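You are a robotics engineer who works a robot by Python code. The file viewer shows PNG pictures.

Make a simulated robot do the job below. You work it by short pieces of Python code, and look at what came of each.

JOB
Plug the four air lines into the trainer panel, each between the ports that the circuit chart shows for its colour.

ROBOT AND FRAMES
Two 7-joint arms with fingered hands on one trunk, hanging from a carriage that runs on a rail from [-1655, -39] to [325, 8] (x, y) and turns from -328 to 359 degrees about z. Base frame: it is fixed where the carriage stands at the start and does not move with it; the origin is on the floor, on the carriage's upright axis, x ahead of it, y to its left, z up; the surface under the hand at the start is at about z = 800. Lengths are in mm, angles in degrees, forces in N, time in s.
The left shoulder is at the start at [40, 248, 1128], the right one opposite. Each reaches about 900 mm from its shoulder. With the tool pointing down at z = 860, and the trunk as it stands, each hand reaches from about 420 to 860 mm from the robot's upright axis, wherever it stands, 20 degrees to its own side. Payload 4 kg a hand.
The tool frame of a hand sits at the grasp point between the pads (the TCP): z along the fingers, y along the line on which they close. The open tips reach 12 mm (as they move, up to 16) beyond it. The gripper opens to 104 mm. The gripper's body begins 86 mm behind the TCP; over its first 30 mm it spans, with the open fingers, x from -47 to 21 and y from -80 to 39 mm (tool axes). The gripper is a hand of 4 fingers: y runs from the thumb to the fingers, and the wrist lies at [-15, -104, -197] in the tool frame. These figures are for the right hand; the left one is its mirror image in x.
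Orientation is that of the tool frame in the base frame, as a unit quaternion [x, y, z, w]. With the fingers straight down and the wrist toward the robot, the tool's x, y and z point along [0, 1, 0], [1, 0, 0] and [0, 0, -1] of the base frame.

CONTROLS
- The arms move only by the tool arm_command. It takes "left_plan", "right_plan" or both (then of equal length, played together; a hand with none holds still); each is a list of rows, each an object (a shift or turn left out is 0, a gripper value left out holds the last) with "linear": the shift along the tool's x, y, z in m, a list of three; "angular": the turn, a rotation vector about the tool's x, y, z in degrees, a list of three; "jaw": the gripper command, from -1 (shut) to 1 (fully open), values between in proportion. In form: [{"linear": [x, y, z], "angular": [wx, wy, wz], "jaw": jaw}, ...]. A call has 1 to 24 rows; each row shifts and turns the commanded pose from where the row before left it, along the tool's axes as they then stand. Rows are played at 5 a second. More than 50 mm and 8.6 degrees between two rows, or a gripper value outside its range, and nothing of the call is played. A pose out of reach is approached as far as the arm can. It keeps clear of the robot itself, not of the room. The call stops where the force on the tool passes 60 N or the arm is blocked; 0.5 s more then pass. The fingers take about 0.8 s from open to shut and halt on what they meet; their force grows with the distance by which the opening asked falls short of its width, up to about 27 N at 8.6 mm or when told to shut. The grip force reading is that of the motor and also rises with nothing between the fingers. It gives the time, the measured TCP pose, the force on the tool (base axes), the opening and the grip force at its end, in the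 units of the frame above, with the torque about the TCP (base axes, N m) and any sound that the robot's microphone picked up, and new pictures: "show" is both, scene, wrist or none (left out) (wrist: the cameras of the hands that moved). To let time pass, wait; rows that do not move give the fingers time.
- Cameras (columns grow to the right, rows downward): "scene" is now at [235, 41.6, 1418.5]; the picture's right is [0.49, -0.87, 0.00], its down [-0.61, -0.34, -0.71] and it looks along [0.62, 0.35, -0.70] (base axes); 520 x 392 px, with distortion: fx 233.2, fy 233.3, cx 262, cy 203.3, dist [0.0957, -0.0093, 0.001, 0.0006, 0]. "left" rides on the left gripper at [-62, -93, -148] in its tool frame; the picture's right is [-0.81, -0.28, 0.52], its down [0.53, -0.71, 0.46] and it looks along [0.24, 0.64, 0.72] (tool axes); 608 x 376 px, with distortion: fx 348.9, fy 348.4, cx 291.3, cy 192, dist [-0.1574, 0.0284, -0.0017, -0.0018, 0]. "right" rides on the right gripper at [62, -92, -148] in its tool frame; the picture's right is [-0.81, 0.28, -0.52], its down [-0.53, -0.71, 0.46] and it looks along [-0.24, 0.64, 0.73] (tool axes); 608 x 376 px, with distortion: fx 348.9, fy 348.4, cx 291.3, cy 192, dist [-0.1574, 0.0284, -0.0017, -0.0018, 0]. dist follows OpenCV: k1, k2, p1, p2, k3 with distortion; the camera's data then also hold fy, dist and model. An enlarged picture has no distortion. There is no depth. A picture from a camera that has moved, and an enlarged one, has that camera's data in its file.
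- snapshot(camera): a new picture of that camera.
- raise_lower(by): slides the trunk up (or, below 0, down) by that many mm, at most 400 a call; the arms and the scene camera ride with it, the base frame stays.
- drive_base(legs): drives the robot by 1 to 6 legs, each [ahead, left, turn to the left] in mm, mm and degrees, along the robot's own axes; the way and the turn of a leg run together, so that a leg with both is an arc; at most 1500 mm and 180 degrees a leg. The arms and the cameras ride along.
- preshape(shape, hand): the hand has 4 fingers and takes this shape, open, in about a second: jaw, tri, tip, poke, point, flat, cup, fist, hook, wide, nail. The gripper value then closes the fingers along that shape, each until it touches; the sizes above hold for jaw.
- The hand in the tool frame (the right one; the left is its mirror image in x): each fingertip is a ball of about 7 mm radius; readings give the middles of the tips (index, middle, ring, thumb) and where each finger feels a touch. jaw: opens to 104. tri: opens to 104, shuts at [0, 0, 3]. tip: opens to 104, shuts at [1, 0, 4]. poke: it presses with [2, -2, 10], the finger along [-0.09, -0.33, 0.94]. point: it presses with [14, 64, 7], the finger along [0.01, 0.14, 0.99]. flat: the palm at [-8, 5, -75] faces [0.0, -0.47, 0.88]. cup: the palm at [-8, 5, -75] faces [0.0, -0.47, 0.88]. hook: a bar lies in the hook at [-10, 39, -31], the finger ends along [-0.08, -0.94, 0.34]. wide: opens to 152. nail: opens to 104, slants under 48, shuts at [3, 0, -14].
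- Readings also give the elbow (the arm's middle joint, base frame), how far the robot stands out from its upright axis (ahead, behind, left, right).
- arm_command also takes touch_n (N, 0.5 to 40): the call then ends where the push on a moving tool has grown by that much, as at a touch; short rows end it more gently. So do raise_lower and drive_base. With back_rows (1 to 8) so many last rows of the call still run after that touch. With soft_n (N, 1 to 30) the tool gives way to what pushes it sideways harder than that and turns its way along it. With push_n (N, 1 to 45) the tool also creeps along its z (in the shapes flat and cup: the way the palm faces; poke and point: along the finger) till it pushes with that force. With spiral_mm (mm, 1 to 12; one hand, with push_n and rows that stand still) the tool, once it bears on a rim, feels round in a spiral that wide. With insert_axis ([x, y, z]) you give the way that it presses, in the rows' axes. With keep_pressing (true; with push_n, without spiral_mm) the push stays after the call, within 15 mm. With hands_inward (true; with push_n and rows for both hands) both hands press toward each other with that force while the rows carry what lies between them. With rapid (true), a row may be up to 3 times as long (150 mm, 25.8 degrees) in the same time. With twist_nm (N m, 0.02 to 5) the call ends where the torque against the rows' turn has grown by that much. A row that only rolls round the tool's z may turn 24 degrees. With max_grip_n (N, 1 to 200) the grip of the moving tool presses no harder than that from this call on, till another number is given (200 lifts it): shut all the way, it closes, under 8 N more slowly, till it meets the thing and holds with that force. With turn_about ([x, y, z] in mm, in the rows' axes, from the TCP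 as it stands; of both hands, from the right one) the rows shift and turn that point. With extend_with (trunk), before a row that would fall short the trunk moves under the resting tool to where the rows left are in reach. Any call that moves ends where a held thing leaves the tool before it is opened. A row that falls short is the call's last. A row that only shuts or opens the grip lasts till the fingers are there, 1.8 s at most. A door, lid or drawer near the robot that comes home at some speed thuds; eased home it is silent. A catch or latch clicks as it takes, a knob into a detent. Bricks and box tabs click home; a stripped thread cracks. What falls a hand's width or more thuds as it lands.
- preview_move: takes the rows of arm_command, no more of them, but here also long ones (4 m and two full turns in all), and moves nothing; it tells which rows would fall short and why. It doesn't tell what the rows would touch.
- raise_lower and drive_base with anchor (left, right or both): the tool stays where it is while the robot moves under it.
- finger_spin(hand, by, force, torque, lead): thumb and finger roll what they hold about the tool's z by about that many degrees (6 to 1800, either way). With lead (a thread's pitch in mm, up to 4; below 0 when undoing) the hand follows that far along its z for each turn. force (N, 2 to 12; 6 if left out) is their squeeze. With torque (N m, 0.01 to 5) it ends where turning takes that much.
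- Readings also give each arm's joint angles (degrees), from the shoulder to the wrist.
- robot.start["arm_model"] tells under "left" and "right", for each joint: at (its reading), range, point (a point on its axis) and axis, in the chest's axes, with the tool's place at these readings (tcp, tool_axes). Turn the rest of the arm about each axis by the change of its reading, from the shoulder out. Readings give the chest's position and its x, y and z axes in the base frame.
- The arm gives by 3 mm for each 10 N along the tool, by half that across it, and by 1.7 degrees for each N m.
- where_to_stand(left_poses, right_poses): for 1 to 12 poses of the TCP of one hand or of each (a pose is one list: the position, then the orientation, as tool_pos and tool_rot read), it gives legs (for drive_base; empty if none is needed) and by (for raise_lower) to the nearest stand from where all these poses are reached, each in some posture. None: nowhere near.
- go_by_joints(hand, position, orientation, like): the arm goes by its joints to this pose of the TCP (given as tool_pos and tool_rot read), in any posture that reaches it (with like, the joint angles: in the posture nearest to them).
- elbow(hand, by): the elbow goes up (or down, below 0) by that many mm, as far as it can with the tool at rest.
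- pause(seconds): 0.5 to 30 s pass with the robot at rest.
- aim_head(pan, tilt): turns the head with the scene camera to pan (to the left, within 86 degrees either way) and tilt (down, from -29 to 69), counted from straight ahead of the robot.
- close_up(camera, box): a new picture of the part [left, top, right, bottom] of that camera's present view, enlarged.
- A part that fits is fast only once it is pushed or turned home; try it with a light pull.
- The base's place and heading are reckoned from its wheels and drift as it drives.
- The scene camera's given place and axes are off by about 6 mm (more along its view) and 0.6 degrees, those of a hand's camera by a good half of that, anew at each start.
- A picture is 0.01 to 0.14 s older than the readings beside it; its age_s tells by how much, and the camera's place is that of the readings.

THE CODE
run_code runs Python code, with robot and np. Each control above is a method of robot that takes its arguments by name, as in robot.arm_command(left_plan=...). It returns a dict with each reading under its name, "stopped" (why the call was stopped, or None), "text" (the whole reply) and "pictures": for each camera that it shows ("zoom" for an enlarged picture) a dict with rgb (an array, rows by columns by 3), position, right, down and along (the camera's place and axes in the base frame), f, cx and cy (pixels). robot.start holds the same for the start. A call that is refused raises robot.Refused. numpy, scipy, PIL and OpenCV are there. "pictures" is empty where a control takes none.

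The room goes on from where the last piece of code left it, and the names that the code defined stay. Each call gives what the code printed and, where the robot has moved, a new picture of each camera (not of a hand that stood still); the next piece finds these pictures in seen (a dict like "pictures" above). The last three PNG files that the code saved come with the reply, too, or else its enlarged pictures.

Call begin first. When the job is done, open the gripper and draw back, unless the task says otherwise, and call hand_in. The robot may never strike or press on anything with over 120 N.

Request:
begin()

```text
The code runs in /workdir/runs/start0.
time_s: 0.0
left_tool_pos: [365.9, 478.5, 1339.2]
left_tool_rot: [0.707, 0.707, -0.001, 0.001]
left_force: [0.2, -0.6, 0.4]
left_wrist_torque: [-0.01, 0.0, 0.0]
left_opening: 103.9
left_grasp_force: 0.0
left_shape: jaw
left_fingertips: [[-6.3, 58.0, 4.0], [10.7, 58.7, 3.9], [28.2, 60.0, 0.4], [0.0, -58.8, 1.8]]
left_joint angles: [4.1, 109.5, 49.0, 88.8, 106.5, -104.3, 13.8]
left_elbow: [50.8, 544.5, 1259.0]
right_tool_pos: [528.2, 46.2, 1356.2]
right_tool_rot: [0.707, 0.707, 0.0, 0.0]
right_force: [-1.2, -0.3, -0.4]
right_wrist_torque: [0.0, -0.02, -0.02]
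right_opening: 103.4
right_grasp_force: 0.1
right_shape: jaw
right_fingertips: [[5.5, 58.5, 3.5], [-11.1, 59.4, 3.9], [-27.7, 59.2, -0.1], [-0.1, -59.0, 2.0]]
right_joint angles: [132.4, 0.0, -78.8, 50.9, -92.9, 102.1, -128.9]
right_elbow: [273.8, -218.2, 1350.1]
trunk travel left (down, up): [-250.0, 513.0]
robot x, y, heading: [-0.3, 1.2, -0.2]
stands out: [604.0, 94.0, 615.0, 308.0]
chest position: [0.9, 0.6, 1128.0]
chest axes: [[1.0, 0.0, 0.0], [0.0, 1.0, 0.0], [0.0, 0.0, 1.0]]
head pan, tilt: [29.0, 44.6]
at 0 s; pictures: scene, right, left
```

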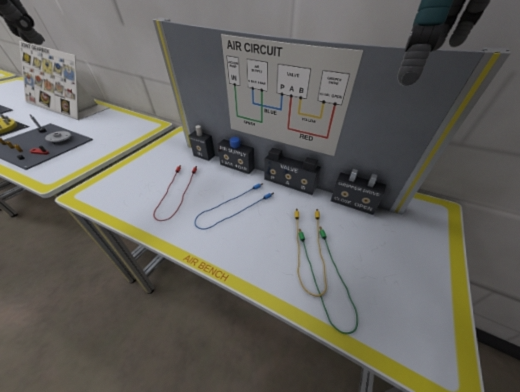

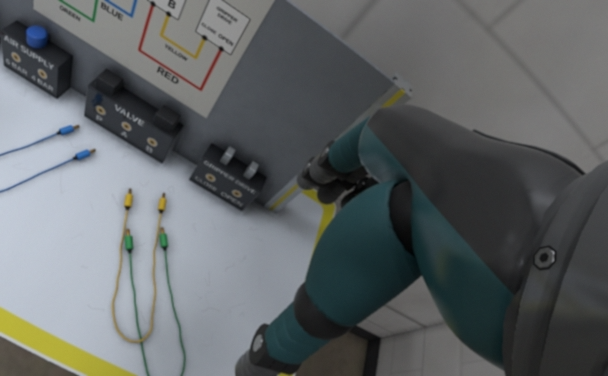

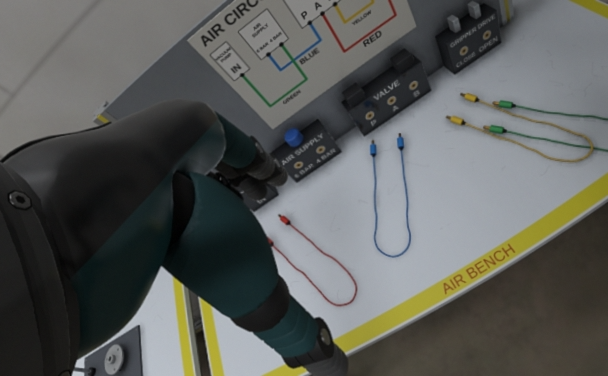

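```python
import cv2, json
from PIL import Image
print(robot.start.keys())
for k,v in robot.start['pictures'].items():
    print(k,{a:b for a,b in v.items() if a!='rgb'})
print(robot.start['arm_model'])
r=robot.close_up(camera='scene',box=[210,25,370,165])
print(r['text'])
z1=r['pictures']['zoom']
r=robot.close_up(camera='scene',box=[180,110,290,200])
z2=r['pictures']['zoom']
r=robot.close_up(camera='scene',box=[260,140,390,240])
z3=r['pictures']['zoom']
print({a:b for a,b in z3.items() if a!='rgb'}, z3['rgb'].shape)
```

```text
dict_keys(['stopped', 'text', 'time_s', 'left_tool_pos', 'left_tool_rot', 'left_force', 'left_wrist_torque', 'left_opening', 'left_grasp_force', 'left_shape', 'left_fingertips', 'left_joint angles', 'left_elbow', 'right_tool_pos', 'right_tool_rot', 'right_force', 'right_wrist_torque', 'right_opening', 'right_grasp_force', 'right_shape', 'right_fingertips', 'right_joint angles', 'right_elbow', 'trunk travel left (down, up)', 'robot x, y, heading', 'stands out', 'chest position', 'chest axes', 'head pan, tilt', 'pictures', 'arm_model'])
scene {'position': array([ 235. ,   41.6, 1418.5]), 'right': array([ 0.4854, -0.8743,  0.    ]), 'down': array([-0.6138, -0.3408, -0.7121]), 'along': array([ 0.6226,  0.3456, -0.7021]), 'f': 233.2, 'cx': 262.0, 'cy': 203.3, 'fy': 233.3, 'dist': array([ 0.0957, -0.0093,  0.001 ,  0.0006,  0.    ]), 'model': 'radial', 'age_s': 0.04}
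right {'position': array([ 435.1,  106.7, 1504.1]), 'right': array([ 0.276 , -0.8107,  0.5163]), 'down': array([-0.7136, -0.5326, -0.455 ]), 'along': array([ 0.6439, -0.2429, -0.7255]), 'f': 348.9, 'cx': 291.3, 'cy': 192.0, 'fy': 348.4, 'dist': array([-0.1574,  0.0284, -0.0017, -0.0018,  0.    ]), 'model': 'radial', 'age_s': 0.02}
left {'position': array([ 273.5,  416.8, 1488. ]), 'right': array([-0.2752, -0.81  , -0.5179]), 'down': array([-0.7145,  0.5328, -0.4536]), 'along': array([ 0.6433,  0.2451, -0.7253]), 'f': 348.9, 'cx': 291.3, 'cy': 192.0, 'fy': 348.4, 'dist': array([-0.1574,  0.0284, -0.0017, -0.0018,  0.    ]), 'model': 'radial', 'age_s': 0.038}
{'left': {'at': [4.11, 109.5, 48.97, 88.77, 106.47, -104.28, 13.79], 'range': [[-66.0, 170.0], [-23.0, 147.0], [-147.0, 147.0], [2.0, 144.0], [-164.0, 164.0], [-115.0, 115.0], [-172.0, 172.0]], 'point': [[40.0, 176.5, 0.0], [40.0, 248.3, 0.0], [37.7, 340.0, 32.4], [50.8, 546.4, 131.3], [117.5, 549.5, 226.9], [261.7, 494.1, 409.4], [294.8, 494.2, 365.5]], 'axis': [[0.0, -1.0, 0.0], [0.9974, 0.0, 0.0716], [0.0239, -0.9426, -0.333], [0.7968, 0.2191, -0.5631], [-0.6031, 0.2315, -0.7633], [-0.1906, -0.9711, -0.144], [-0.6018, -0.0003, 0.7986]], 'slides': [False, False, False, False, False, False, False], 'tcp': [366.1, 479.2, 212.1], 'tool_axes': [[0.0002, 1.0, 0.0006], [1.0, -0.0002, 0.0], [0.0, 0.0006, -1.0]]}, 'right': {'at': [132.38, 0.0, -78.78, 50.86, -92.87, 102.1, -128.9], 'range': [[-66.0, 170.0], [-23.0, 147.0], [-147.0, 147.0], [2.0, 144.0], [-164.0, 164.0], [-115.0, 115.0], [-172.0, 172.0]], 'point': [[40.0, -176.5, 0.0], [40.0, -248.3, 0.0], [111.9, -248.3, 65.6], [275.7, -218.1, 223.1], [336.9, -151.6, 296.8], [424.0, 30.3, 425.2], [457.1, 30.3, 381.2]], 'axis': [[0.0, -1.0, 0.0], [0.674, 0.0, -0.7387], [0.7387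, 0.0, 0.674], [-0.6611, -0.1945, 0.7246], [0.3647, 0.7608, 0.5369], [-0.6218, 0.6281, -0.4677], [0.6012, 0.0001, -0.7991]], 'slides': [False, False, False, False, False, False, False], 'tcp': [528.3, 45.3, 227.8], 'tool_axes': [[0.0001, 1.0, 0.0002], [1.0, -0.0001, -0.0008], [-0.0008, 0.0002, -1.0]]}}
2.95 times; it has an f, cx and cy of its own
{'position': array([ 235. ,   41.6, 1418.5]), 'right': array([ 0.4854, -0.8743,  0.    ]), 'down': array([-0.6138, -0.3408, -0.7121]), 'along': array([ 0.6226,  0.3456, -0.7021]), 'f': 918.4, 'cx': 18.5, 'cy': 247.5, 'age_s': 0.04} (392, 520, 3)
at 0 s; pictures: 002_zoom.png, 003_zoom.png, 004_zoom.png
```

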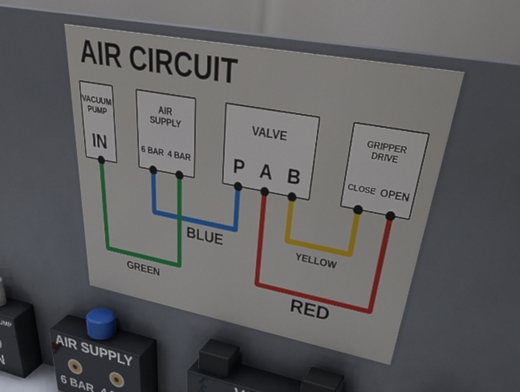

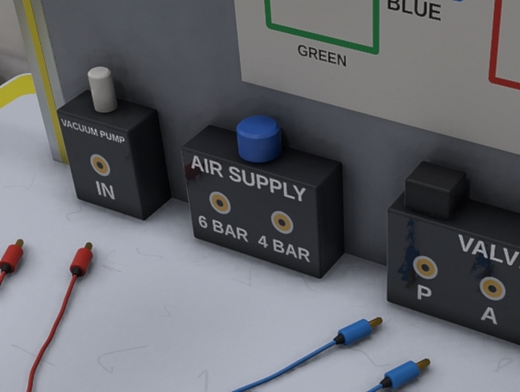

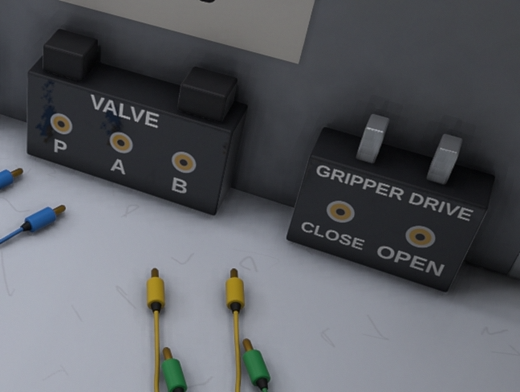

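```python
from scipy.spatial.transform import Rotation as Rot
np.set_printoptions(precision=2,suppress=True,linewidth=150)
def ray(p,u,v):
    f=p['f']; fy=p.get('fy',f)
    if 'dist' in p and p['dist'] is not None:
        K=np.array([[f,0,p['cx']],[0,fy,p['cy']],[0,0,1.]])
        xy=cv2.undistortPointsIter(np.array([[[u,v]]],float),K,np.array(p['dist'],float),None,None,(3,100,1e-9))[0,0]
    else:
        xy=np.array([(u-p['cx'])/f,(v-p['cy'])/fy])
    d=xy[0]*np.array(p['right'])+xy[1]*np.array(p['down'])+np.array(p['along'])
    return np.array(p['position'],float),d/np.linalg.norm(d)
def onz(p,u,v,z):
    o,d=ray(p,u,v); return o+d*(z-o[2])/d[2]
def proj(p,X):
    X=np.array(X,float)-np.array(p['position'])
    c=np.array([X@p['right'],X@p['down'],X@p['along']])
    f=p['f']; fy=p.get('fy',f)
    x,y=c[0]/c[2],c[1]/c[2]
    if 'dist' in p and p['dist'] is not None:
        k1,k2,p1,p2,k3=p['dist']; r2=x*x+y*y
        s=1+k1*r2+k2*r2*r2+k3*r2**3
        x,y=x*s+2*p1*x*y+p2*(r2+2*x*x), y*s+p1*(r2+2*y*y)+2*p2*x*y
    return np.array([f*x+p['cx'],fy*y+p['cy']])
def tri(obs):
    A=np.zeros((3,3));b=np.zeros(3); rs=[]
    for p,u,v in obs:
        o,d=ray(p,u,v); M=np.eye(3)-np.outer(d,d); A+=M; b+=M@o; rs.append((o,M))
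    X=np.linalg.solve(A,b)
    return X,[round(float(np.linalg.norm(M@(X-o))),1) for o,M in rs]
def save(p,name,scale=1):
    im=Image.fromarray(p['rgb'] if isinstance(p,dict) else p)
    if scale!=1: im=im.resize((int(im.width*scale),int(im.height*scale)),Image.BICUBIC)
    im.save(name)
def zoom(cam,box):
    return robot.close_up(camera=cam,box=[int(round(b)) for b in box])['pictures']['zoom']
z4=zoom('scene',[270,195,380,340])
z5=zoom('right',[70,70,280,240])
z6=zoom('left',[260,60,440,220])
```

```text
at 0 s; pictures: 005_zoom.png, 006_zoom.png, 007_zoom.png
```

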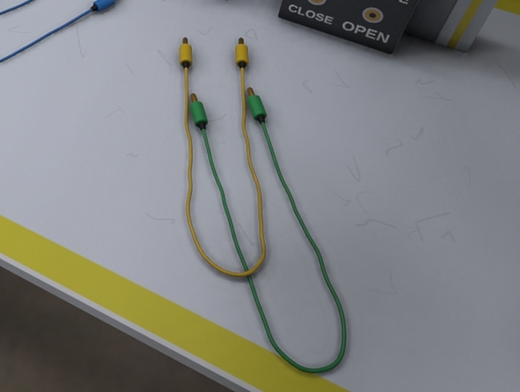

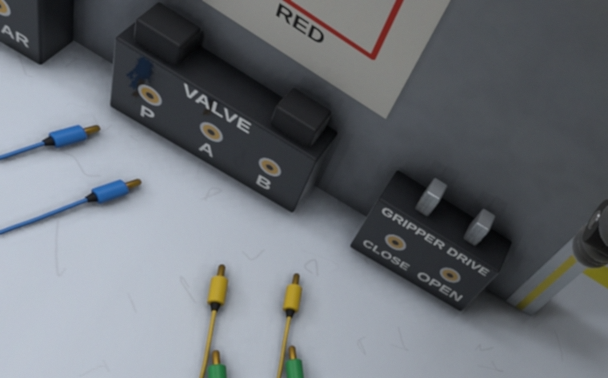

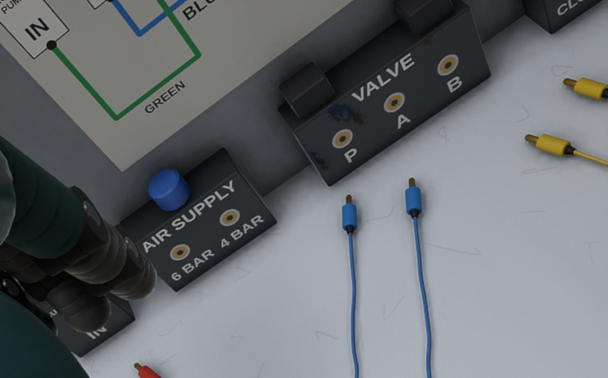

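```python
print('P',tri([(z3,61,124),(z5,150,96),(z6,342,139)]))
print('A',tri([(z3,121,143),(z5,211,131.5),(z6,394,102)]))
print('B',tri([(z3,184,162),(z5,270,167),(z6,448,65)]))
print('CL',tri([(z3,340,212),(z5,395,242)]))
print('OP',tri([(z3,420,237),(z5,450,275)]))
print('6',tri([(z2,220,203),(z6,180,252)]))
print('4',tri([(z2,282,222),(z6,230,217)]))
print('y1',tri([(z3,155,292),(z5,218,289),(z6,554,146)]))
print('y2',tri([(z3,235,292),(z5,292,297),(z6,592,88)]))
print('b1',tri([(z2,354,332),(z5,68,136),(z6,349,215)]))
print('b2',tri([(z3,39,219),(z5,110,191),(z6,414,199)]))
print('valve corner',tri([(z3,217,214),(z5,293,211),(z6,491,76)]))
print('valve corner',tri([(z3,28,153),(z5,111,106),(z6,330,186)]))
for n,(p,u,v) in dict(r1=(z2,10,257),r2=(z2,82,261),g1=(z4,198,114),g2=(z4,256,107)).items():
    print(n,onz(p,u,v,807))
print('IN',onz(z2,100,165,845))
```

```text
P (array([908.22, 365.32, 852.81]), [4.1, 4.0, 2.7])
A (array([909.99, 300.03, 853.19]), [3.3, 2.9, 2.4])
B (array([911.64, 234.59, 852.99]), [4.0, 3.2, 3.2])
CL (array([904.13,  83.62, 866.  ]), [1.2, 1.2])
OP (array([905.48,  14.37, 866.34]), [1.2, 1.2])
6 (array([897.45, 584.14, 859.68]), [2.4, 2.4])
4 (array([898.96, 514.31, 859.97]), [2.6, 2.6])
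y1 (array([784.42, 205.  , 805.03]), [3.8, 2.9, 3.8])
y2 (array([817.61, 142.17, 807.1 ]), [3.4, 2.3, 3.2])
b1 (array([847.23, 403.89, 808.04]), [3.1, 3.9, 1.5])
b2 (array([817.17, 340.08, 808.89]), [3.2, 3.6, 1.7])
valve corner (array([916.84, 195.3 , 797.68]), [4.6, 2.3, 4.3])
valve corner (array([908.22, 402.91, 800.71]), [4.2, 3.8, 3.0])
r1 [784.53 763.03 807.  ]
r2 [814.05 696.28 807.  ]
g1 [706.32 156.36 807.  ]
g2 [749.36 100.15 807.  ]
IN [915.71 749.34 845.  ]
at 0 s; pictures: none, as the robot has not moved
```

```python
for sh in ['tri','nail','tip']:
    r=robot.preshape(shape=sh,hand='right')
    print(sh,r['right_opening'],r['right_fingertips'])
    for j in [-0.4,-0.75]:
        r=robot.arm_command(right_plan=[{'jaw':j}]*2,show='wrist')
        print('  ',j,r['right_opening'],r['right_fingertips'])
    save(r['pictures']['right'],f'sh_{sh}.png')
print(r['text'])
```

```text
tri 102.2 [[8.7, 57.7, 3.8], [-8.5, 58.8, 4.2], [-25.0, -6.8, -49.8], [-0.1, -59.0, 2.0]]
   -0.4 31.8 [[9.0, 22.7, 3.6], [-7.3, 23.0, 4.4], [-25.1, -7.0, -55.4], [0.1, -23.1, 3.2]]
   -0.75 11.9 [[9.2, 13.2, 3.8], [-8.7, 13.6, 3.7], [-25.1, -7.0, -55.4], [0.1, -13.8, 3.0]]
nail 103.6 [[0.9, 59.2, 1.9], [-9.4, -4.0, -46.4], [-25.1, -7.0, -55.4], [-0.3, -58.8, 2.3]]
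   -0.4 31.4 [[1.4, 23.2, -13.9], [-8.4, -3.7, -46.5], [-25.1, -7.0, -55.4], [1.8, -24.1, -14.5]]
   -0.75 12.8 [[2.4, 14.3, -13.3], [-8.4, -3.7, -46.5], [-25.1, -7.0, -55.4], [2.3, -14.3, -15.8]]
tip 95.2 [[0.3, 57.4, 2.0], [-8.4, -3.7, -46.5], [-25.1, -7.0, -55.4], [1.2, -57.8, 1.4]]
   -0.4 30.4 [[0.2, 21.3, 3.8], [-8.4, -3.7, -46.5], [-25.1, -7.0, -55.4], [0.2, -23.0, 3.1]]
   -0.75 10.9 [[0.2, 13.1, 3.8], [-9.6, -3.9, -48.4], [-24.5, -6.8, -56.2], [-0.1, -13.7, 3.6]]
time_s: 13.7
left_tool_pos: [365.9, 478.5, 1339.2]
left_tool_rot: [0.707, 0.707, -0.001, 0.001]
left_force: [0.3, 0.4, -0.7]
left_mean force: [0.29, 0.13, -0.04]
left_wrist_torque: [0.03, 0.01, 0.01]
left_opening: 103.9
left_grasp_force: 0.1
left_shape: jaw
left_fingertips: [[-6.3, 58.0, 4.0], [10.7, 58.7, 3.9], [28.2, 60.0, 0.4], [0.0, -58.8, 1.8]]
left_joint angles: [4.1, 109.5, 49.0, 88.8, 106.5, -104.3, 13.8]
left_elbow: [50.8, 544.5, 1259.0]
right_tool_pos: [528.2, 46.2, 1356.2]
right_tool_rot: [0.707, 0.707, 0.0, 0.0]
right_force: [0.1, -0.1, -0.6]
right_mean force: [-0.05, 0.04, 0.0]
right_wrist_torque: [0.0, 0.01, -0.01]
right_opening: 10.9
right_grasp_force: 0.0
right_shape: tip
right_fingertips: [[0.2, 13.1, 3.8], [-9.6, -3.9, -48.4], [-24.5, -6.8, -56.2], [-0.1, -13.7, 3.6]]
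right_joint angles: [132.4, 0.0, -78.8, 50.9, -92.9, 102.1, -128.9]
right_elbow: [273.8, -218.2, 1350.1]
right joints allow a turn about the tool's z of: [30.0, -40.0]
trunk travel left (down, up): [-250.0, 513.0]
robot x, y, heading: [-0.3, 1.2, -0.2]
stands out: [570.0, 94.0, 615.0, 308.0]
chest position: [0.9, 0.6, 1128.0]
chest axes: [[1.0, 0.0, 0.0], [0.0, 1.0, 0.0], [0.0, 0.0, 1.0]]
head pan, tilt: [29.0, 44.6]
at 14 s; pictures: scene, right, sh_tri.png, sh_nail.png, sh_tip.png
```

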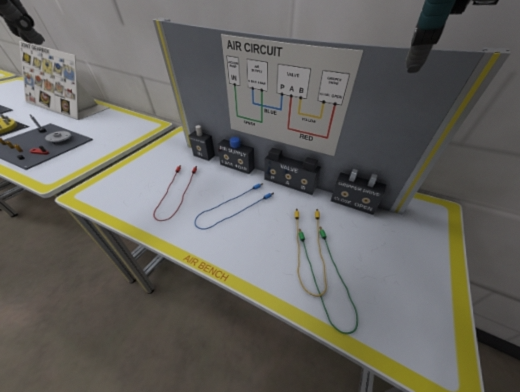

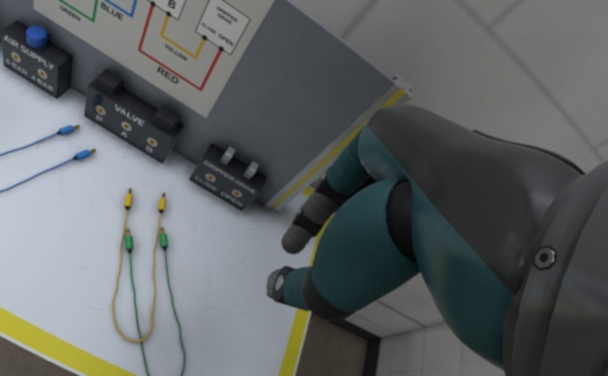

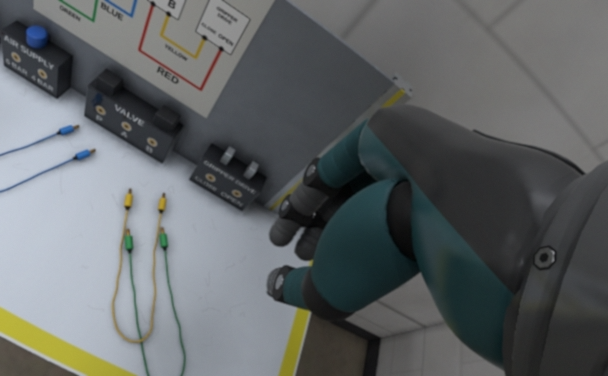

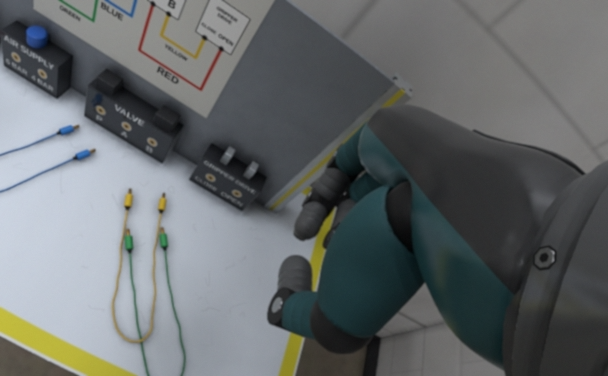

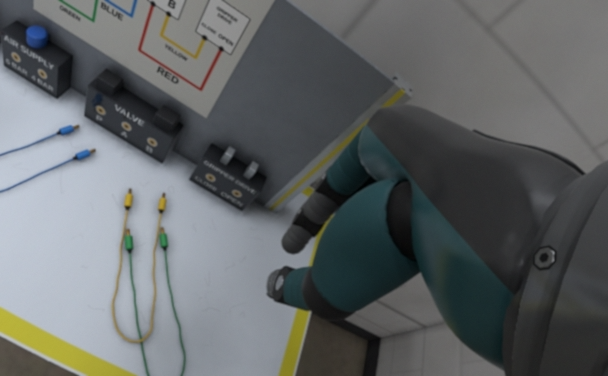

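```python
s0=robot.start['pictures']['scene']
for uv in [(55,201),(200,272),(400,381),(462,204),(400,212),(190,160)]:
    print(uv,onz(s0,*uv,800))
def Rtool(hand,theta,yaw=0,roll=0):
    # plug axis = base +x turned by yaw; tool tilted by theta, index side forward
    t=np.radians(theta)
    z=np.array([np.sin(t),0,-np.cos(t)])
    x=np.array([np.cos(t),0,np.sin(t)])*(1 if hand=='right' else -1)
    y=np.cross(z,x)
    R=np.column_stack([x,y,z])
    return Rot.from_euler('z',yaw,degrees=True).as_matrix()@Rot.from_euler('x',roll,degrees=True).as_matrix()@R
def quat(R): return [float(a) for a in Rot.from_matrix(R).as_quat()]
def pose(p,R): return [float(a) for a in p]+quat(R)
L=[pose([890,y,857],Rtool('left',30)) for y in (750,584,514,365,300,235,84,14)]
print(robot.where_to_stand(left_poses=L)['text'])
print(robot.where_to_stand(left_poses=L[:6])['text'])
Rr=[pose([890,y,857],Rtool('right',30)) for y in (365,300,235,84,14)]
print(robot.where_to_stand(right_poses=Rr)['text'])
print(robot.where_to_stand(right_poses=Rr[2:])['text'])
```

```text
(55, 201) [ 433.08 1003.15  800.  ]
(200, 272) [451.   365.54 800.  ]
(400, 381) [ 468.09 -151.96  800.  ]
(462, 204) [1126.2  -276.99  800.  ]
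(400, 212) [ 982.2  -101.29  800.  ]
(190, 160) [870.58 772.54 800.  ]
legs: [[321.6, 7.5, 0.0]]
by: -100.0
legs: [[321.6, 7.5, 0.0], [0.0, 0.0, -15.0]]
by: 0.0
legs: [[210.8, 4.9, 0.0], [0.0, 0.0, 90.0]]
by: 0.0
legs: [[233.7, 5.5, 0.0], [0.0, 0.0, 60.0]]
by: 0.0
at 14 s; pictures: scene
```

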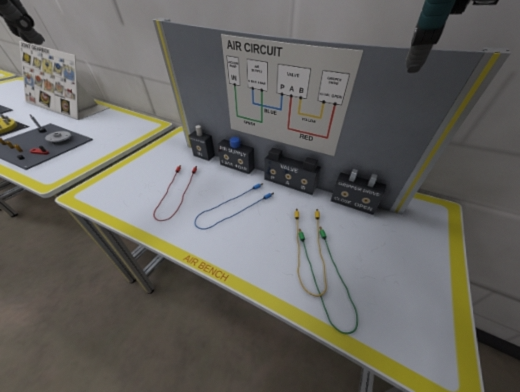

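```python
from scipy.optimize import least_squares
AM=robot.start['arm_model']
def fk(hand,q,full=False):
    m=AM[hand]; T=np.eye(4); pts=[]
    for i in range(7):
        a=np.array(m['axis'][i]); a=a/np.linalg.norm(a); p=np.array(m['point'][i])
        pts.append(T[:3,:3]@p+T[:3,3])
        R=Rot.from_rotvec(a*np.radians(q[i]-m['at'][i])).as_matrix()
        M=np.eye(4); M[:3,:3]=R; M[:3,3]=p-R@p
        T=T@M
    pos=T[:3,:3]@np.array(m['tcp'])+T[:3,3]
    R=T[:3,:3]@np.array(m['tool_axes']).T
    return (pos,R,pts) if full else (pos,R)
def ik(hand,p,R,chest,heading,q0=None,w=0.02):
    C=Rot.from_euler('z',heading,degrees=True).as_matrix()
    pc=C.T@(np.array(p)-chest); Rc=C.T@R
    rg=np.array(AM[hand]['range']); mid=rg.mean(1); half=(rg[:,1]-rg[:,0])/2
    def res(q):
        pp,RR=fk(hand,q)
        return np.r_[pp-pc,300*Rot.from_matrix(RR@Rc.T).as_rotvec(),((q-mid)/half)**3*w*50]
    if q0 is None: q0=mid
    s=least_squares(res,np.clip(q0,rg[:,0]+1,rg[:,1]-1),bounds=(rg[:,0],rg[:,1]))
    return s.x,np.linalg.norm(res(s.x)[:6])
rng=np.random.default_rng(0)
def iks(hand,p,R,chest,heading,n=12):
    rg=np.array(AM[hand]['range']); out=[]
    for i in range(n):
        q,e=ik(hand,p,R,chest,heading,rg[:,0]+(rg[:,1]-rg[:,0])*rng.uniform(.15,.85,7))
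        if e<1 and not any(np.abs(q-o).max()<8 for o in out): out.append(q)
    return out
for hd,cz in [(0,1128),(-30,1128)]:
  for y in (750,514,300,84,14):
    print(hd,cz,y,[ (q.round(0).tolist(), fk('left',q,True)[2][3].round(0).tolist()) for q in iks('left',[890,y,857],Rtool('left',30),np.array([320,8,cz]),hd,8)])
```

```text
0 1128 750 [([20.0, 54.0, 5.0, 73.0, 18.0, -67.0, 86.0], [134.0, 512.0, -167.0]), ([66.0, 80.0, -79.0, 73.0, -134.0, 52.0, -67.0], [122.0, 562.0, -30.0]), ([34.0, 25.0, 37.0, 73.0, -12.0, -69.0, 55.0], [221.0, 403.0, -223.0])]
0 1128 514 [([24.0, -2.0, 26.0, 106.0, 148.0, 82.0, -116.0], [195.0, 249.0, -287.0]), ([19.0, 11.0, 16.0, 106.0, -23.0, -88.0, 75.0], [169.0, 317.0, -291.0]), ([116.0, -19.0, 138.0, 106.0, 144.0, 9.0, 142.0], [331.0, 163.0, 119.0])]
0 1128 300 [([17.0, -2.0, -8.0, 111.0, -42.0, -101.0, 90.0], [166.0, 231.0, -300.0]), ([17.0, -7.0, -5.0, 111.0, 134.0, 98.0, -93.0], [162.0, 205.0, -299.0])]
0 1128 84 [([26.0, -14.0, -31.0, 92.0, -49.0, -113.0, 111.0], [201.0, 153.0, -267.0]), ([104.0, 7.0, -123.0, 92.0, -107.0, 94.0, 5.0], [359.0, 264.0, 64.0])]
0 1128 14 [([32.0, -20.0, -36.0, 81.0, -47.0, -115.0, 119.0], [218.0, 122.0, -242.0]), ([30.0, -21.0, -35.0, 81.0, 131.0, 114.0, -62.0], [212.0, 115.0, -243.0])]
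-30 1128 750 [([1.0, 35.0, 84.0, 84.0, 1.0, -72.0, 46.0], [46.0, 459.0, -248.0]), ([33.0, 122.0, -94.0, 84.0, -125.0, 20.0, -36.0], [-42.0, 540.0, 120.0]), ([-28.0, 125.0, -77.0, 84.0, 134.0, 12.0, 105.0], [121.0, 532.0, 138.0]), ([67.0, 125.0, -103.0, 84.0, 54.0, -34.0, 122.0], [-111.0, 532.0, 56.0])]
-30 1128 514 [([33.0, 126.0, -78.0, 123.0, -140.0, 55.0, -12.0], [-46.0, 528.0, 145.0]), ([80.0, 127.0, -103.0, 123.0, 34.0, -70.0, 145.0], [-128.0, 527.0, 24.0]), ([9.0, 5.0, 66.0, 123.0, -19.0, -86.0, 55.0], [101.0, 307.0, -315.0]), ([108.0, 8.0, 116.0, 123.0, 149.0, 32.0, 138.0], [345.0, 323.0, 87.0])]
-30 1128 300 [([-0.0, -3.0, 29.0, 135.0, -40.0, -99.0, 81.0], [66.0, 246.0, -325.0]), ([-11.0, 119.0, -23.0, 135.0, -127.0, 81.0, 9.0], [97.0, 538.0, 139.0]), ([130.0, -12.0, 146.0, 135.0, 49.0, -15.0, -110.0], [303.0, 195.0, 185.0]), ([2.0, -7.0, 31.0, 135.0, 137.0, 97.0, -102.0], [78.0, 226.0, -323.0]), ([-28.0, 55.0, 21.0, 135.0, 12.0, -115.0, 140.0], [-20.0, 519.0, -171.0])]
-30 1128 84 [([9.0, -12.0, -1.0, 121.0, -64.0, -110.0, 98.0], [122.0, 179.0, -308.0]), ([9.0, -13.0, -1.0, 121.0, 115.0, 109.0, -83.0], [121.0, 174.0, -307.0])]
-30 1128 14 [([14.0, -16.0, -7.0, 111.0, 112.0, 113.0, -76.0], [147.0, 157.0, -294.0]), ([14.0, -15.0, -7.0, 111.0, -67.0, -113.0, 104.0], [147.0, 161.0, -295.0]), ([110.0, 34.0, -131.0, 111.0, -101.0, 101.0, 23.0], [311.0, 412.0, 77.0])]
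at 14 s; pictures: none, as the robot has not moved
```

```python
ST={'r':r}
def upd(r): 
    ST['r']=r; return r
def cur(hand):
    r=ST['r']; return np.array(r[hand+'_tool_pos'],float),Rot.from_quat(r[hand+'_tool_rot']).as_matrix()
def rows_between(p0,R0,p1,R1,step=40,astep=7.5,jaw=None,nmin=1):
    rv=Rot.from_matrix(R0.T@R1).as_rotvec()
    n=max(nmin,int(np.ceil(np.linalg.norm(p1-p0)/step)),int(np.ceil(np.degrees(np.linalg.norm(rv))/astep)))
    rows=[];R=R0.copy();d=(p1-p0)/n
    for i in range(n):
        row={'linear':[float(a) for a in R.T@d/1000],'angular':[float(a) for a in np.degrees(rv/n)]}
        if jaw is not None: row['jaw']=jaw
        rows.append(row); R=R@Rot.from_rotvec(rv/n).as_matrix()
    return rows
def brief(hand,r=None):
    r=r or ST['r']
    print(hand,'pos',r[hand+'_tool_pos'],'F',r[hand+'_force'],'open',r[hand+'_opening'],'grip',r[hand+'_grasp_force'],'q',r[hand+'_joint angles'],'elb',r[hand+'_elbow'],'stop',r['stopped'])
def goto(hand,p,R=None,step=40,astep=7.5,jaw=None,quiet=False,**kw):
    p0,R0=cur(hand); p=np.array(p,float)
    if R is None: R=R0
    rows=rows_between(p0,R0,p,R,step,astep,jaw)
    for i in range(0,len(rows),24):
        r=upd(robot.arm_command(**{hand+'_plan':rows[i:i+24]},**kw))
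        if r['stopped']: break
    p1,R1=cur(hand)
    if not quiet:
        brief(hand); print('   err',(p1-p).round(1),round(np.degrees(Rot.from_matrix(R1.T@R).magnitude()),2))
    return r
def chest():
    r=ST['r']; return np.array(r['chest position']),np.degrees(np.arctan2(r['chest axes'][0][1],r['chest axes'][0][0]))
o,d=ray(s0,505,52); print('panel top',o+d*(985-o[0])/d[0])
Rdef=np.array([[0,1,0],[1,0,0],[0,0,-1.]])
c,h=chest()
for p in ([420,-300,1100],[450,-300,1200]):
    print(p,[(q.round(0).tolist(), fk('right',q,True)[2][3].round(0).tolist()) for q in iks('right',p,Rdef,c,h,10)])
```

```text
panel top [ 985.   -103.25 1271.27]
[420, -300, 1100] [([6.0, 109.0, 21.0, 133.0, 95.0, -70.0, 50.0], [57.0, -551.0, 119.0]), ([103.0, 82.0, -71.0, 133.0, 85.0, -89.0, 50.0], [110.0, -565.0, 27.0]), ([7.0, 111.0, 19.0, 132.0, -85.0, 69.0, -130.0], [53.0, -549.0, 126.0])]
[450, -300, 1200] [([123.0, 70.0, -80.0, 116.0, 91.0, -96.0, 46.0], [153.0, -543.0, 80.0]), ([-7.0, 117.0, 42.0, 116.0, 105.0, -77.0, 43.0], [84.0, -528.0, 162.0]), ([124.0, 70.0, -82.0, 116.0, -88.0, 95.0, -135.0], [152.0, -544.0, 81.0])]
at 14 s; pictures: none, as the robot has not moved
```

```python
goto('right',[400,-320,1300],Rdef)
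r=upd(robot.drive_base(legs=[[300,7,0]]))
print(r['text'])
r=upd(robot.aim_head(pan=29,tilt=48))
```

```text
right pos [401.1, -319.9, 1300.5] F [-1.0, -0.5, 0.0] open 12.4 grip 0.0 q [135.9, 66.1, -79.0, 105.6, -81.0, 107.3, -138.8] elb [146.9, -532.3, 1247.3] stop None
   err [1.1 0.1 0.5] 0.14
time_s: 18.8
left_tool_pos: [667.8, 490.6, 1340.6]
left_tool_rot: [0.705, 0.71, 0.0, 0.0]
left_force: [-0.4, -0.1, 0.3]
left_wrist_torque: [-0.02, -0.01, -0.03]
left_opening: 103.9
left_grasp_force: 0.0
left_shape: jaw
left_fingertips: [[-6.3, 58.0, 4.0], [10.7, 58.7, 3.9], [28.2, 60.0, 0.4], [0.0, -58.8, 1.8]]
left_joint angles: [4.1, 109.4, 49.0, 88.9, 106.4, -104.3, 13.8]
left_elbow: [348.3, 553.9, 1258.8]
right_tool_pos: [708.8, -310.1, 1299.4]
right_tool_rot: [0.704, 0.71, 0.0, 0.0]
right_force: [-0.3, 0.0, 0.4]
right_wrist_torque: [0.03, 0.03, 0.01]
right_opening: 12.4
right_grasp_force: 0.1
right_shape: tip
right_fingertips: [[1.6, 12.9, 4.2], [-8.4, -3.5, -47.5], [-24.5, -6.8, -56.2], [0.6, -15.1, 3.1]]
right_joint angles: [135.9, 66.0, -79.0, 105.5, -81.0, 107.4, -138.7]
right_elbow: [454.6, -527.2, 1244.5]
trunk travel left (down, up): [-251.0, 512.0]
robot x, y, heading: [306.7, 9.7, 0.3]
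stands out: [444.0, 94.0, 616.0, 605.0]
chest position: [304.0, 6.8, 1129.5]
chest axes: [[1.0, 0.0074, -0.0002], [-0.0074, 1.0, 0.0002], [0.0002, -0.0002, 1.0]]
head pan, tilt: [29.0, 44.6]
at 20 s; pictures: scene, right, left
```

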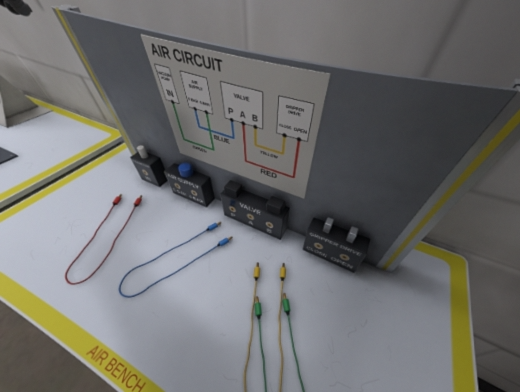

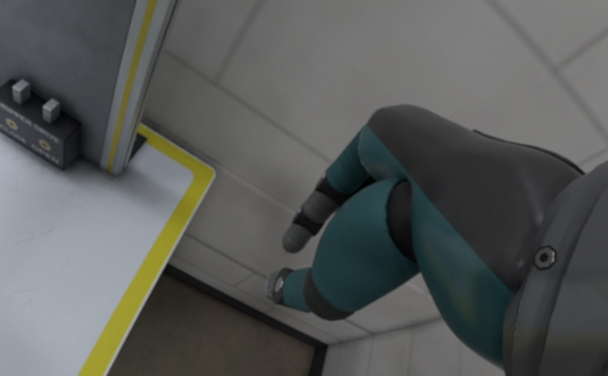

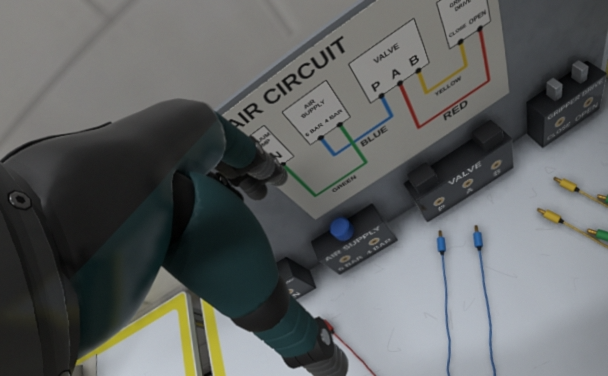

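```python
def ik_elb(hand,p,R,chest,heading,ez,q0):
    C=Rot.from_euler('z',heading,degrees=True).as_matrix()
    pc=C.T@(np.array(p)-chest); Rc=C.T@R
    rg=np.array(AM[hand]['range'])
    def res(q):
        pp,RR,pts=fk(hand,q,True)
        return np.r_[pp-pc,300*Rot.from_matrix(RR@Rc.T).as_rotvec(),0.05*(pts[3][2]+chest[2]-ez)]
    s=least_squares(res,np.clip(q0,rg[:,0]+1,rg[:,1]-1),bounds=(rg[:,0],rg[:,1]))
    return s.x,np.linalg.norm(res(s.x)[:6]),C@fk(hand,s.x,True)[2][3]+chest
for hd,cz in [(0,1128),(0,1250),(-30,1250)]:
  c=np.array([305,8,cz])
  print('--',hd,cz)
  for y in (750,584,365,235,84):
    for ez in (cz-220,cz-120):
        q,e,el=ik_elb('left',[885,y,857],Rtool('left',30),c,hd,ez,np.array([30,45,-20,85,30,-80,90.]))
        print(y,ez,q.round(0),round(e,1),el.round(0))
```

```text
-- 0 1128
750 908 [ 34.  27.  34.  70. -11. -68.  58.] 0.0 [525. 420. 911.]
750 1008 [ 25.  64. -14.  70.  29. -62.  96.] 0.0 [ 435.  546. 1008.]
584 908 [ 16.  43.   2.  97.   5. -86.  97.] 0.0 [439. 478. 908.]
584 1008 [ 23.  66. -24.  97.  24. -80. 119.] 0.0 [ 427.  548. 1008.]
365 908 [  28.   38.  -29.  109.    0. -108.  120.] 0.0 [494. 445. 908.]
365 1008 [  51.   54.  -60.  109.   23. -103.  141.] 0.0 [ 519.  505. 1008.]
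235 908 [  58.   37.  -70.  105.   22. -115.  150.] 0.7 [586. 429. 993.]
235 1008 [  62.   38.  -74.  105.   26. -114.  153.] 0.0 [ 591.  433. 1008.]
84 908 [  77.   15.  -92.   90.   41. -115.  169.] 0.7 [ 658.  311. 1057.]
84 1008 [  77.   15.  -92.   90.   42. -115.  169.] 0.2 [ 658.  311. 1057.]
-- 0 1250
750 1030 [ 24.  37.  14.  57.   2. -53.  78.] 0.0 [ 474.  459. 1030.]
750 1130 [ 35.  64. -45.  57.  31. -45. 111.] 0.0 [ 455.  538. 1130.]
584 1030 [ 11.  46. -10.  87.   5. -71. 111.] 0.0 [ 421.  485. 1030.]
584 1130 [ 32.  66. -51.  87.  21. -66. 134.] 0.0 [ 444.  543. 1130.]
365 1030 [ 26.  41. -43.  99.   1. -94. 135.] 0.0 [ 479.  456. 1030.]
365 1130 [ 56.  52. -83.  99.  22. -90. 156.] 0.0 [ 533.  494. 1130.]
235 1030 [  39.   30.  -60.   95.    3. -105.  146.] 0.0 [ 541.  396. 1030.]
235 1130 [ 65.  35. -95.  95.  28. -99. 167.] 0.0 [ 601.  418. 1130.]
84 1030 [  45.    9.  -68.   80.    1. -111.  152.] 0.0 [ 585.  278. 1030.]
84 1130 [  67.   12.  -97.   80.   33. -105.  172.] 0.0 [ 641.  292. 1119.]
-- -30 1250
750 1030 [-28.  37.  65.  71.  18. -51.  76.] 0.0 [ 485.  443. 1030.]
750 1130 [-57.  50.  52.  71.  32. -41. 105.] 0.0 [ 468.  506. 1130.]
584 1030 [-39.  30.  50. 102.   8. -66. 106.] 0.0 [ 423.  440. 1030.]
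584 1130 [-61.  46.  46. 102.  17. -61. 129.] 0.0 [ 439.  505. 1130.]
365 1030 [-34.  39.  21. 120.  -3. -92. 133.] 0.0 [ 472.  443. 1030.]
365 1130 [-47.  62.  19. 120.  13. -90. 156.] 0.0 [ 536.  497. 1130.]
235 1030 [ -12.   49.  -10.  120.   -1. -109.  150.] 0.0 [ 570.  419. 1030.]
235 1130 [   6.   70.  -37.  120.   20. -105.  172.] 0.0 [ 645.  443. 1124.]
84 1030 [   5.   15.  -16.  108.  -33. -115.  132.] 0.1 [551. 241. 938.]
84 1130 [   5.   15.  -16.  108.  -33. -115.  132.] 0.3 [551. 242. 938.]
at 20 s; pictures: none, as the robot has not moved
```

```python
r=upd(robot.raise_lower(by=120))
r=upd(robot.preshape(shape='tip',hand='left'))
def fkw(hand,q,c=None,h=None):
    if c is None: c,h=chest()
    C=Rot.from_euler('z',h,degrees=True).as_matrix()
    p,R,pts=fk(hand,q,True)
    return C@p+c,C@R,[C@a+c for a in pts]
def jpath(hand,q1,n=6):
    q0=np.array(ST['r'][hand+'_joint angles'])
    for t in np.linspace(0,1,n+1):
        p,R,pts=fkw(hand,q0+(q1-q0)*t); print('  ',round(t,2),p.round(0),'wrist',pts[6].round(0),'elb',pts[3].round(0))
c,h=chest(); print(c,h)
pt=[720,450,1050]; Rt=Rtool('left',30,-25)
q,e,el=ik_elb('left',pt,Rt,c,h,1130,np.array([30,45,-20,85,30,-80,90.])); print(q,e,el)
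jpath('left',q)
```

```text
[ 304.9    6.9 1247.7] 0.42398102944275956
[-42.13  61.07  43.33 142.55  34.84 -81.27 103.17] 2.4108395695620866e-13 [ 264.56  549.09 1130.  ]
   0.0 [ 667.  489. 1459.] wrist [ 596.  503. 1613.] elb [ 352.  554. 1378.]
   0.17 [ 715.  504. 1369.] wrist [ 649.  509. 1525.] elb [ 367.  569. 1333.]
   0.33 [ 745.  510. 1280.] wrist [ 678.  505. 1436.] elb [ 369.  578. 1284.]
   0.5 [ 757.  507. 1198.] wrist [ 685.  493. 1351.] elb [ 359.  581. 1236.]
   0.67 [ 755.  495. 1129.] wrist [ 673.  475. 1277.] elb [ 337.  577. 1193.]
   0.83 [ 742.  475. 1079.] wrist [ 646.  451. 1217.] elb [ 305.  566. 1156.]
   1.0 [ 720.  450. 1050.] wrist [ 609.  423. 1175.] elb [ 265.  549. 1130.]
at 23 s; pictures: scene, right, left
```

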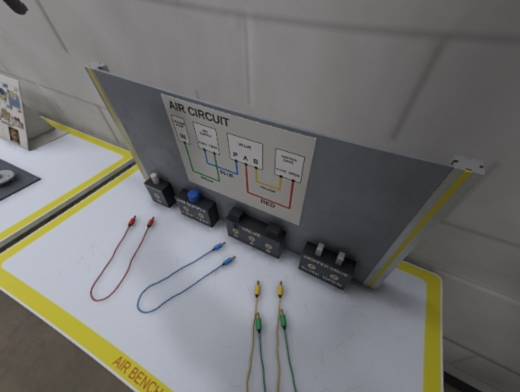

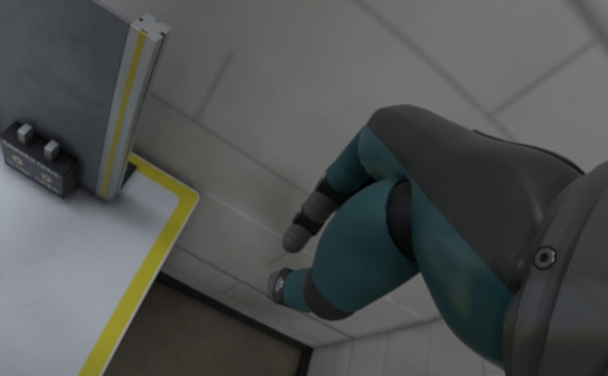

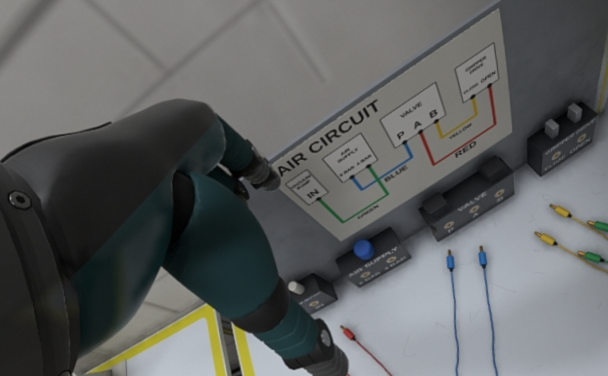

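```python
pt=[780,450,980]; Rt=Rtool('left',30,-25)
q,e,el=ik_elb('left',pt,Rt,c,h,1110,np.array([30,45,-20,85,30,-80,90.])); print(q,e,el)
jpath('left',q)
r=upd(robot.go_by_joints(hand='left',position=pt,orientation=quat(Rt),like=[float(a) for a in q]))
brief('left')
r=upd(robot.arm_command(left_plan=[{'jaw':-0.35}]))
brief('left'); print(r['left_fingertips'])
```

```text
[-22.72  63.72  14.3  129.9   24.08 -74.97 107.35] 5.796169933458207e-13 [ 315.52  549.6  1110.  ]
   0.0 [ 667.  489. 1459.] wrist [ 596.  503. 1613.] elb [ 352.  554. 1378.]
   0.17 [ 721.  525. 1367.] wrist [ 653.  525. 1523.] elb [ 364.  569. 1334.]
   0.33 [ 758.  547. 1271.] wrist [ 691.  533. 1427.] elb [ 369.  578. 1288.]
   0.5 [ 780.  551. 1178.] wrist [ 709.  526. 1331.] elb [ 366.  581. 1240.]
   0.67 [ 790.  537. 1095.] wrist [ 710.  503. 1241.] elb [ 356.  577. 1194.]
   0.83 [ 789.  502. 1027.] wrist [ 695.  468. 1164.] elb [ 339.  566. 1150.]
   1.0 [780. 450. 980.] wrist [ 669.  423. 1105.] elb [ 316.  550. 1110.]
left pos [781.1, 450.7, 980.1] F [-0.6, -0.4, -0.1] open 104.1 grip 0.0 q [-23.2, 64.7, 13.9, 129.8, 23.8, -74.4, 108.8] elb [315.1, 554.3, 1115.7] stop None
left pos [780.9, 450.2, 980.0] F [-0.2, 1.4, 0.0] open 33.7 grip 0.0 q [-23.2, 64.7, 13.9, 129.8, 23.8, -74.4, 108.8] elb [315.1, 554.3, 1115.7] stop None
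[[0.0, 23.5, 3.4], [8.6, -3.3, -47.3], [25.4, -6.5, -54.9], [0.7, -24.0, 2.1]]
at 27 s; pictures: scene, left
```

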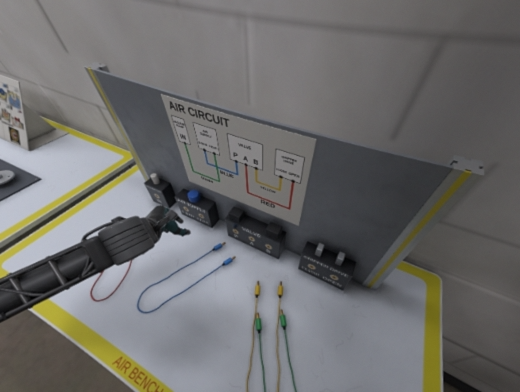

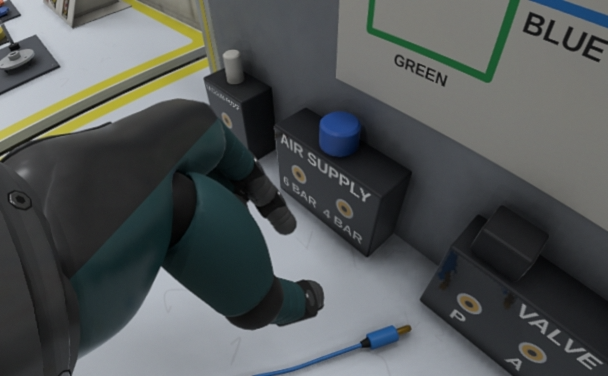

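```python
def zoomat(cam,X,half=50,p=None):
    p=p or robot.snapshot(camera=cam)['pictures'][cam]
    u,v=proj(p,X); H,W=p['rgb'].shape[:2]
    hw=half; hh=half*H/W
    u=np.clip(u,hw,W-hw); v=np.clip(v,hh,H-hh)
    return zoom(cam,[u-hw,v-hh,u+hw,v+hh])
za=zoom('left',[330,290,450,370]); zb=zoom('left',[430,270,570,376]); zc=zoom('left',[270,140,390,240])
print({a:b for a,b in za.items() if a!='rgb'})
```

```text
{'position': array([ 722.4,  375.1, 1138.5]), 'right': array([ 0.76, -0.65, -0.04]), 'down': array([-0.51, -0.55, -0.66]), 'along': array([ 0.41,  0.52, -0.75]), 'f': 1388.9, 'cx': -119.8, 'cy': -397.5, 'age_s': 0.019}
at 27 s; pictures: 033_zoom.png, 034_zoom.png, 035_zoom.png
```

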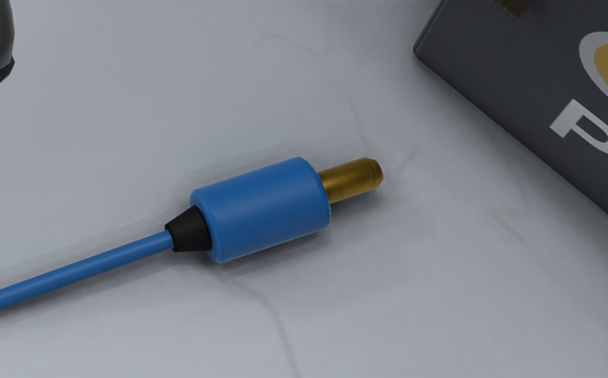

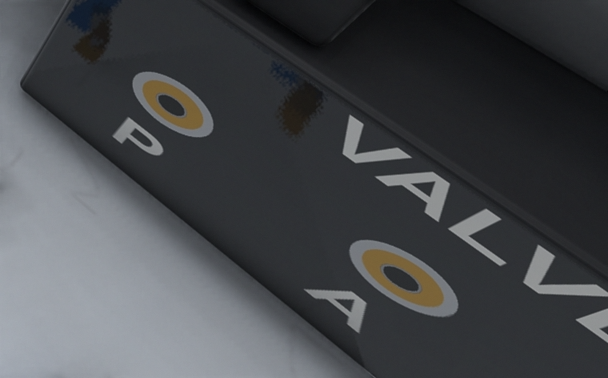

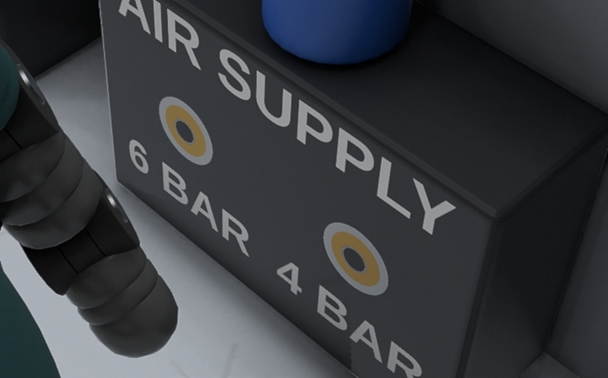

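```python
PORT={'IN':[905,750,850],'6':[897.5,584,860],'4':[899,514,860],'P':[908,365,853],'A':[910,300,853],'B':[911.6,234.6,853],'CL':[904,84,866],'OP':[905.5,14,866]}
PORT={k:np.array(v,float) for k,v in PORT.items()}
def find_ring(z,X,tol=None):
    hsv=cv2.cvtColor(z['rgb'],cv2.COLOR_RGB2HSV)
    m=((hsv[...,0]>=12)&(hsv[...,0]<=28)&(hsv[...,1]>70)&(hsv[...,2]>70)).astype(np.uint8)
    cs,hier=cv2.findContours(m,cv2.RETR_CCOMP,cv2.CHAIN_APPROX_NONE)
    uv=proj(z,X); dist=np.linalg.norm(X-z['position']); best=None
    tol=tol or 22*z['f']/dist
    for i,cn in enumerate(cs):
        if hier[0][i][3]!=-1 or hier[0][i][2]==-1 or len(cn)<30: continue
        (cx,cy),(a,b),ang=cv2.fitEllipse(cn)
        A=cv2.contourArea(cn)
        if abs(A/(np.pi*a*b/4)-1)>0.04: continue
        x,y,w,hh=cv2.boundingRect(cn)
        if x<=0 or y<=0 or x+w>=m.shape[1] or y+hh>=m.shape[0]: continue
        dia=max(a,b)*dist/z['f']
        if not 12<dia<30: continue
        d=np.hypot(cx-uv[0],cy-uv[1])
        if d<tol and (best is None or d<best[0]): best=(d,cx,cy,dia)
    return best
def strip(z): return {a:b for a,b in z.items() if a!='rgb'}
OBS=[]
def see_ports(cam,names=None,verbose=True):
    p=robot.snapshot(camera=cam)['pictures'][cam]; H,W=p['rgb'].shape[:2]; out={}
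    for n in (names or PORT):
        X=PORT[n]
        if (X-p['position'])@p['along']<50: continue
        u,v=proj(p,X)
        cc=X-p['position']
        if cc@p['along']/np.linalg.norm(cc)<0.6: continue
        if not(15<u<W-15 and 15<v<H-15): continue
        z=zoomat(cam,X,half=max(45,40*p['f']/np.linalg.norm(cc)),p=p)
        b=find_ring(z,X)
        if b:
            ob=dict(cam=cam,n=n,z=strip(z),u=b[1],v=b[2],dia=b[3],epoch=ST.get('epoch',0))
            OBS.append(ob); out[n]=ob
    if verbose: print(cam,{n:round(o['dia'],1) for n,o in out.items()})
    return out
see_ports('left'); see_ports('scene')
views=[([780,450,980],30,-50,0),([760,300,980],40,-45,0),([790,300,960],30,-15,-10),([780,560,950],45,-15,0),([790,680,960],30,-10,0),([740,650,980],45,-55,10),([760,470,930],55,-30,-15)]
for p_,th,yw,rl in views:
    goto('left',p_,Rtool('left',th,yw,rl)); upd(robot.pause(seconds=0.5)); see_ports('left')
```

```text
left {'IN': np.float64(19.7), '6': np.float64(17.6), '4': np.float64(17.9), 'P': np.float64(25.5)}
scene {'6': np.float64(17.8), 'P': np.float64(17.3), 'A': np.float64(17.2), 'B': np.float64(17.6), 'CL': np.float64(18.8), 'OP': np.float64(20.0)}
left pos [779.5, 448.8, 980.1] F [0.5, 0.8, -0.3] open 34.6 grip 0.0 q [-36.3, 64.2, 30.2, 124.3, 45.8, -53.6, 75.4] elb [283.5, 552.4, 1129.3] stop None
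   err [-0.5 -1.2  0.1] 0.57
left {'P': np.float64(21.5), 'A': np.float64(26.0)}
left pos [758.8, 299.9, 982.3] F [0.5, 0.2, 0.3] open 34.6 grip 0.0 q [-21.3, 56.9, 2.7, 141.4, 16.1, -64.5, 104.4] elb [303.8, 530.8, 1074.7] stop None
   err [-1.2 -0.1  2.3] 0.19
left {'IN': np.float64(26.6), 'P': np.float64(17.9), 'A': np.float64(18.5), 'B': np.float64(20.5), 'CL': np.float64(29.6)}
left pos [791.0, 301.2, 957.9] F [0.5, 0.6, -0.2] open 34.6 grip 0.2 q [8.2, 40.4, -18.4, 130.6, 8.8, -102.2, 116.2] elb [406.2, 459.3, 998.6] stop None
   err [ 1.   1.2 -2.1] 0.4
left {'6': np.float64(20.3), '4': np.float64(19.0), 'P': np.float64(18.4), 'A': np.float64(19.8), 'B': np.float64(24.0)}
left pos [777.4, 558.1, 952.2] F [-0.4, -0.6, 0.0] open 34.6 grip 0.1 q [-32.6, 48.3, 26.9, 119.8, 15.1, -54.1, 107.9] elb [256.0, 507.8, 1061.1] stop None
   err [-2.6 -1.9  2.2] 0.24
left {'IN': np.float64(19.0), '6': np.float64(18.9), '4': np.float64(22.1)}
left pos [789.4, 679.7, 960.3] F [0.4, 0.2, 0.6] open 34.6 grip 0.0 q [-27.2, 66.0, 26.3, 99.8, 32.6, -59.7, 98.4] elb [313.3, 558.5, 1128.6] stop None
   err [-0.6 -0.3  0.3] 0.07
left {'IN': np.float64(19.6)}
left pos [742.0, 652.5, 977.9] F [-0.3, -0.7, 0.6] open 34.6 grip 0.2 q [-38.6, 53.2, 45.6, 90.3, 105.9, -39.7, 0.2] elb [249.6, 526.4, 1096.6] stop None
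   err [ 2.   2.5 -2.1] 0.25
left {'6': np.float64(19.3), '4': np.float64(21.5)}
left pos [758.2, 469.7, 932.0] F [0.6, 0.0, 0.4] open 34.6 grip 0.1 q [-35.8, 39.5, 29.0, 122.0, 40.9, -43.5, 89.9] elb [220.1, 472.9, 1035.0] stop None
   err [-1.8 -0.3  2. ] 0.5
left {'IN': np.float64(24.3), '6': np.float64(18.5), '4': np.float64(17.7), 'P': np.float64(23.0), 'A': np.float64(27.8)}
at 41 s; pictures: scene, left, 100_zoom.png, 101_zoom.png, 102_zoom.png
```

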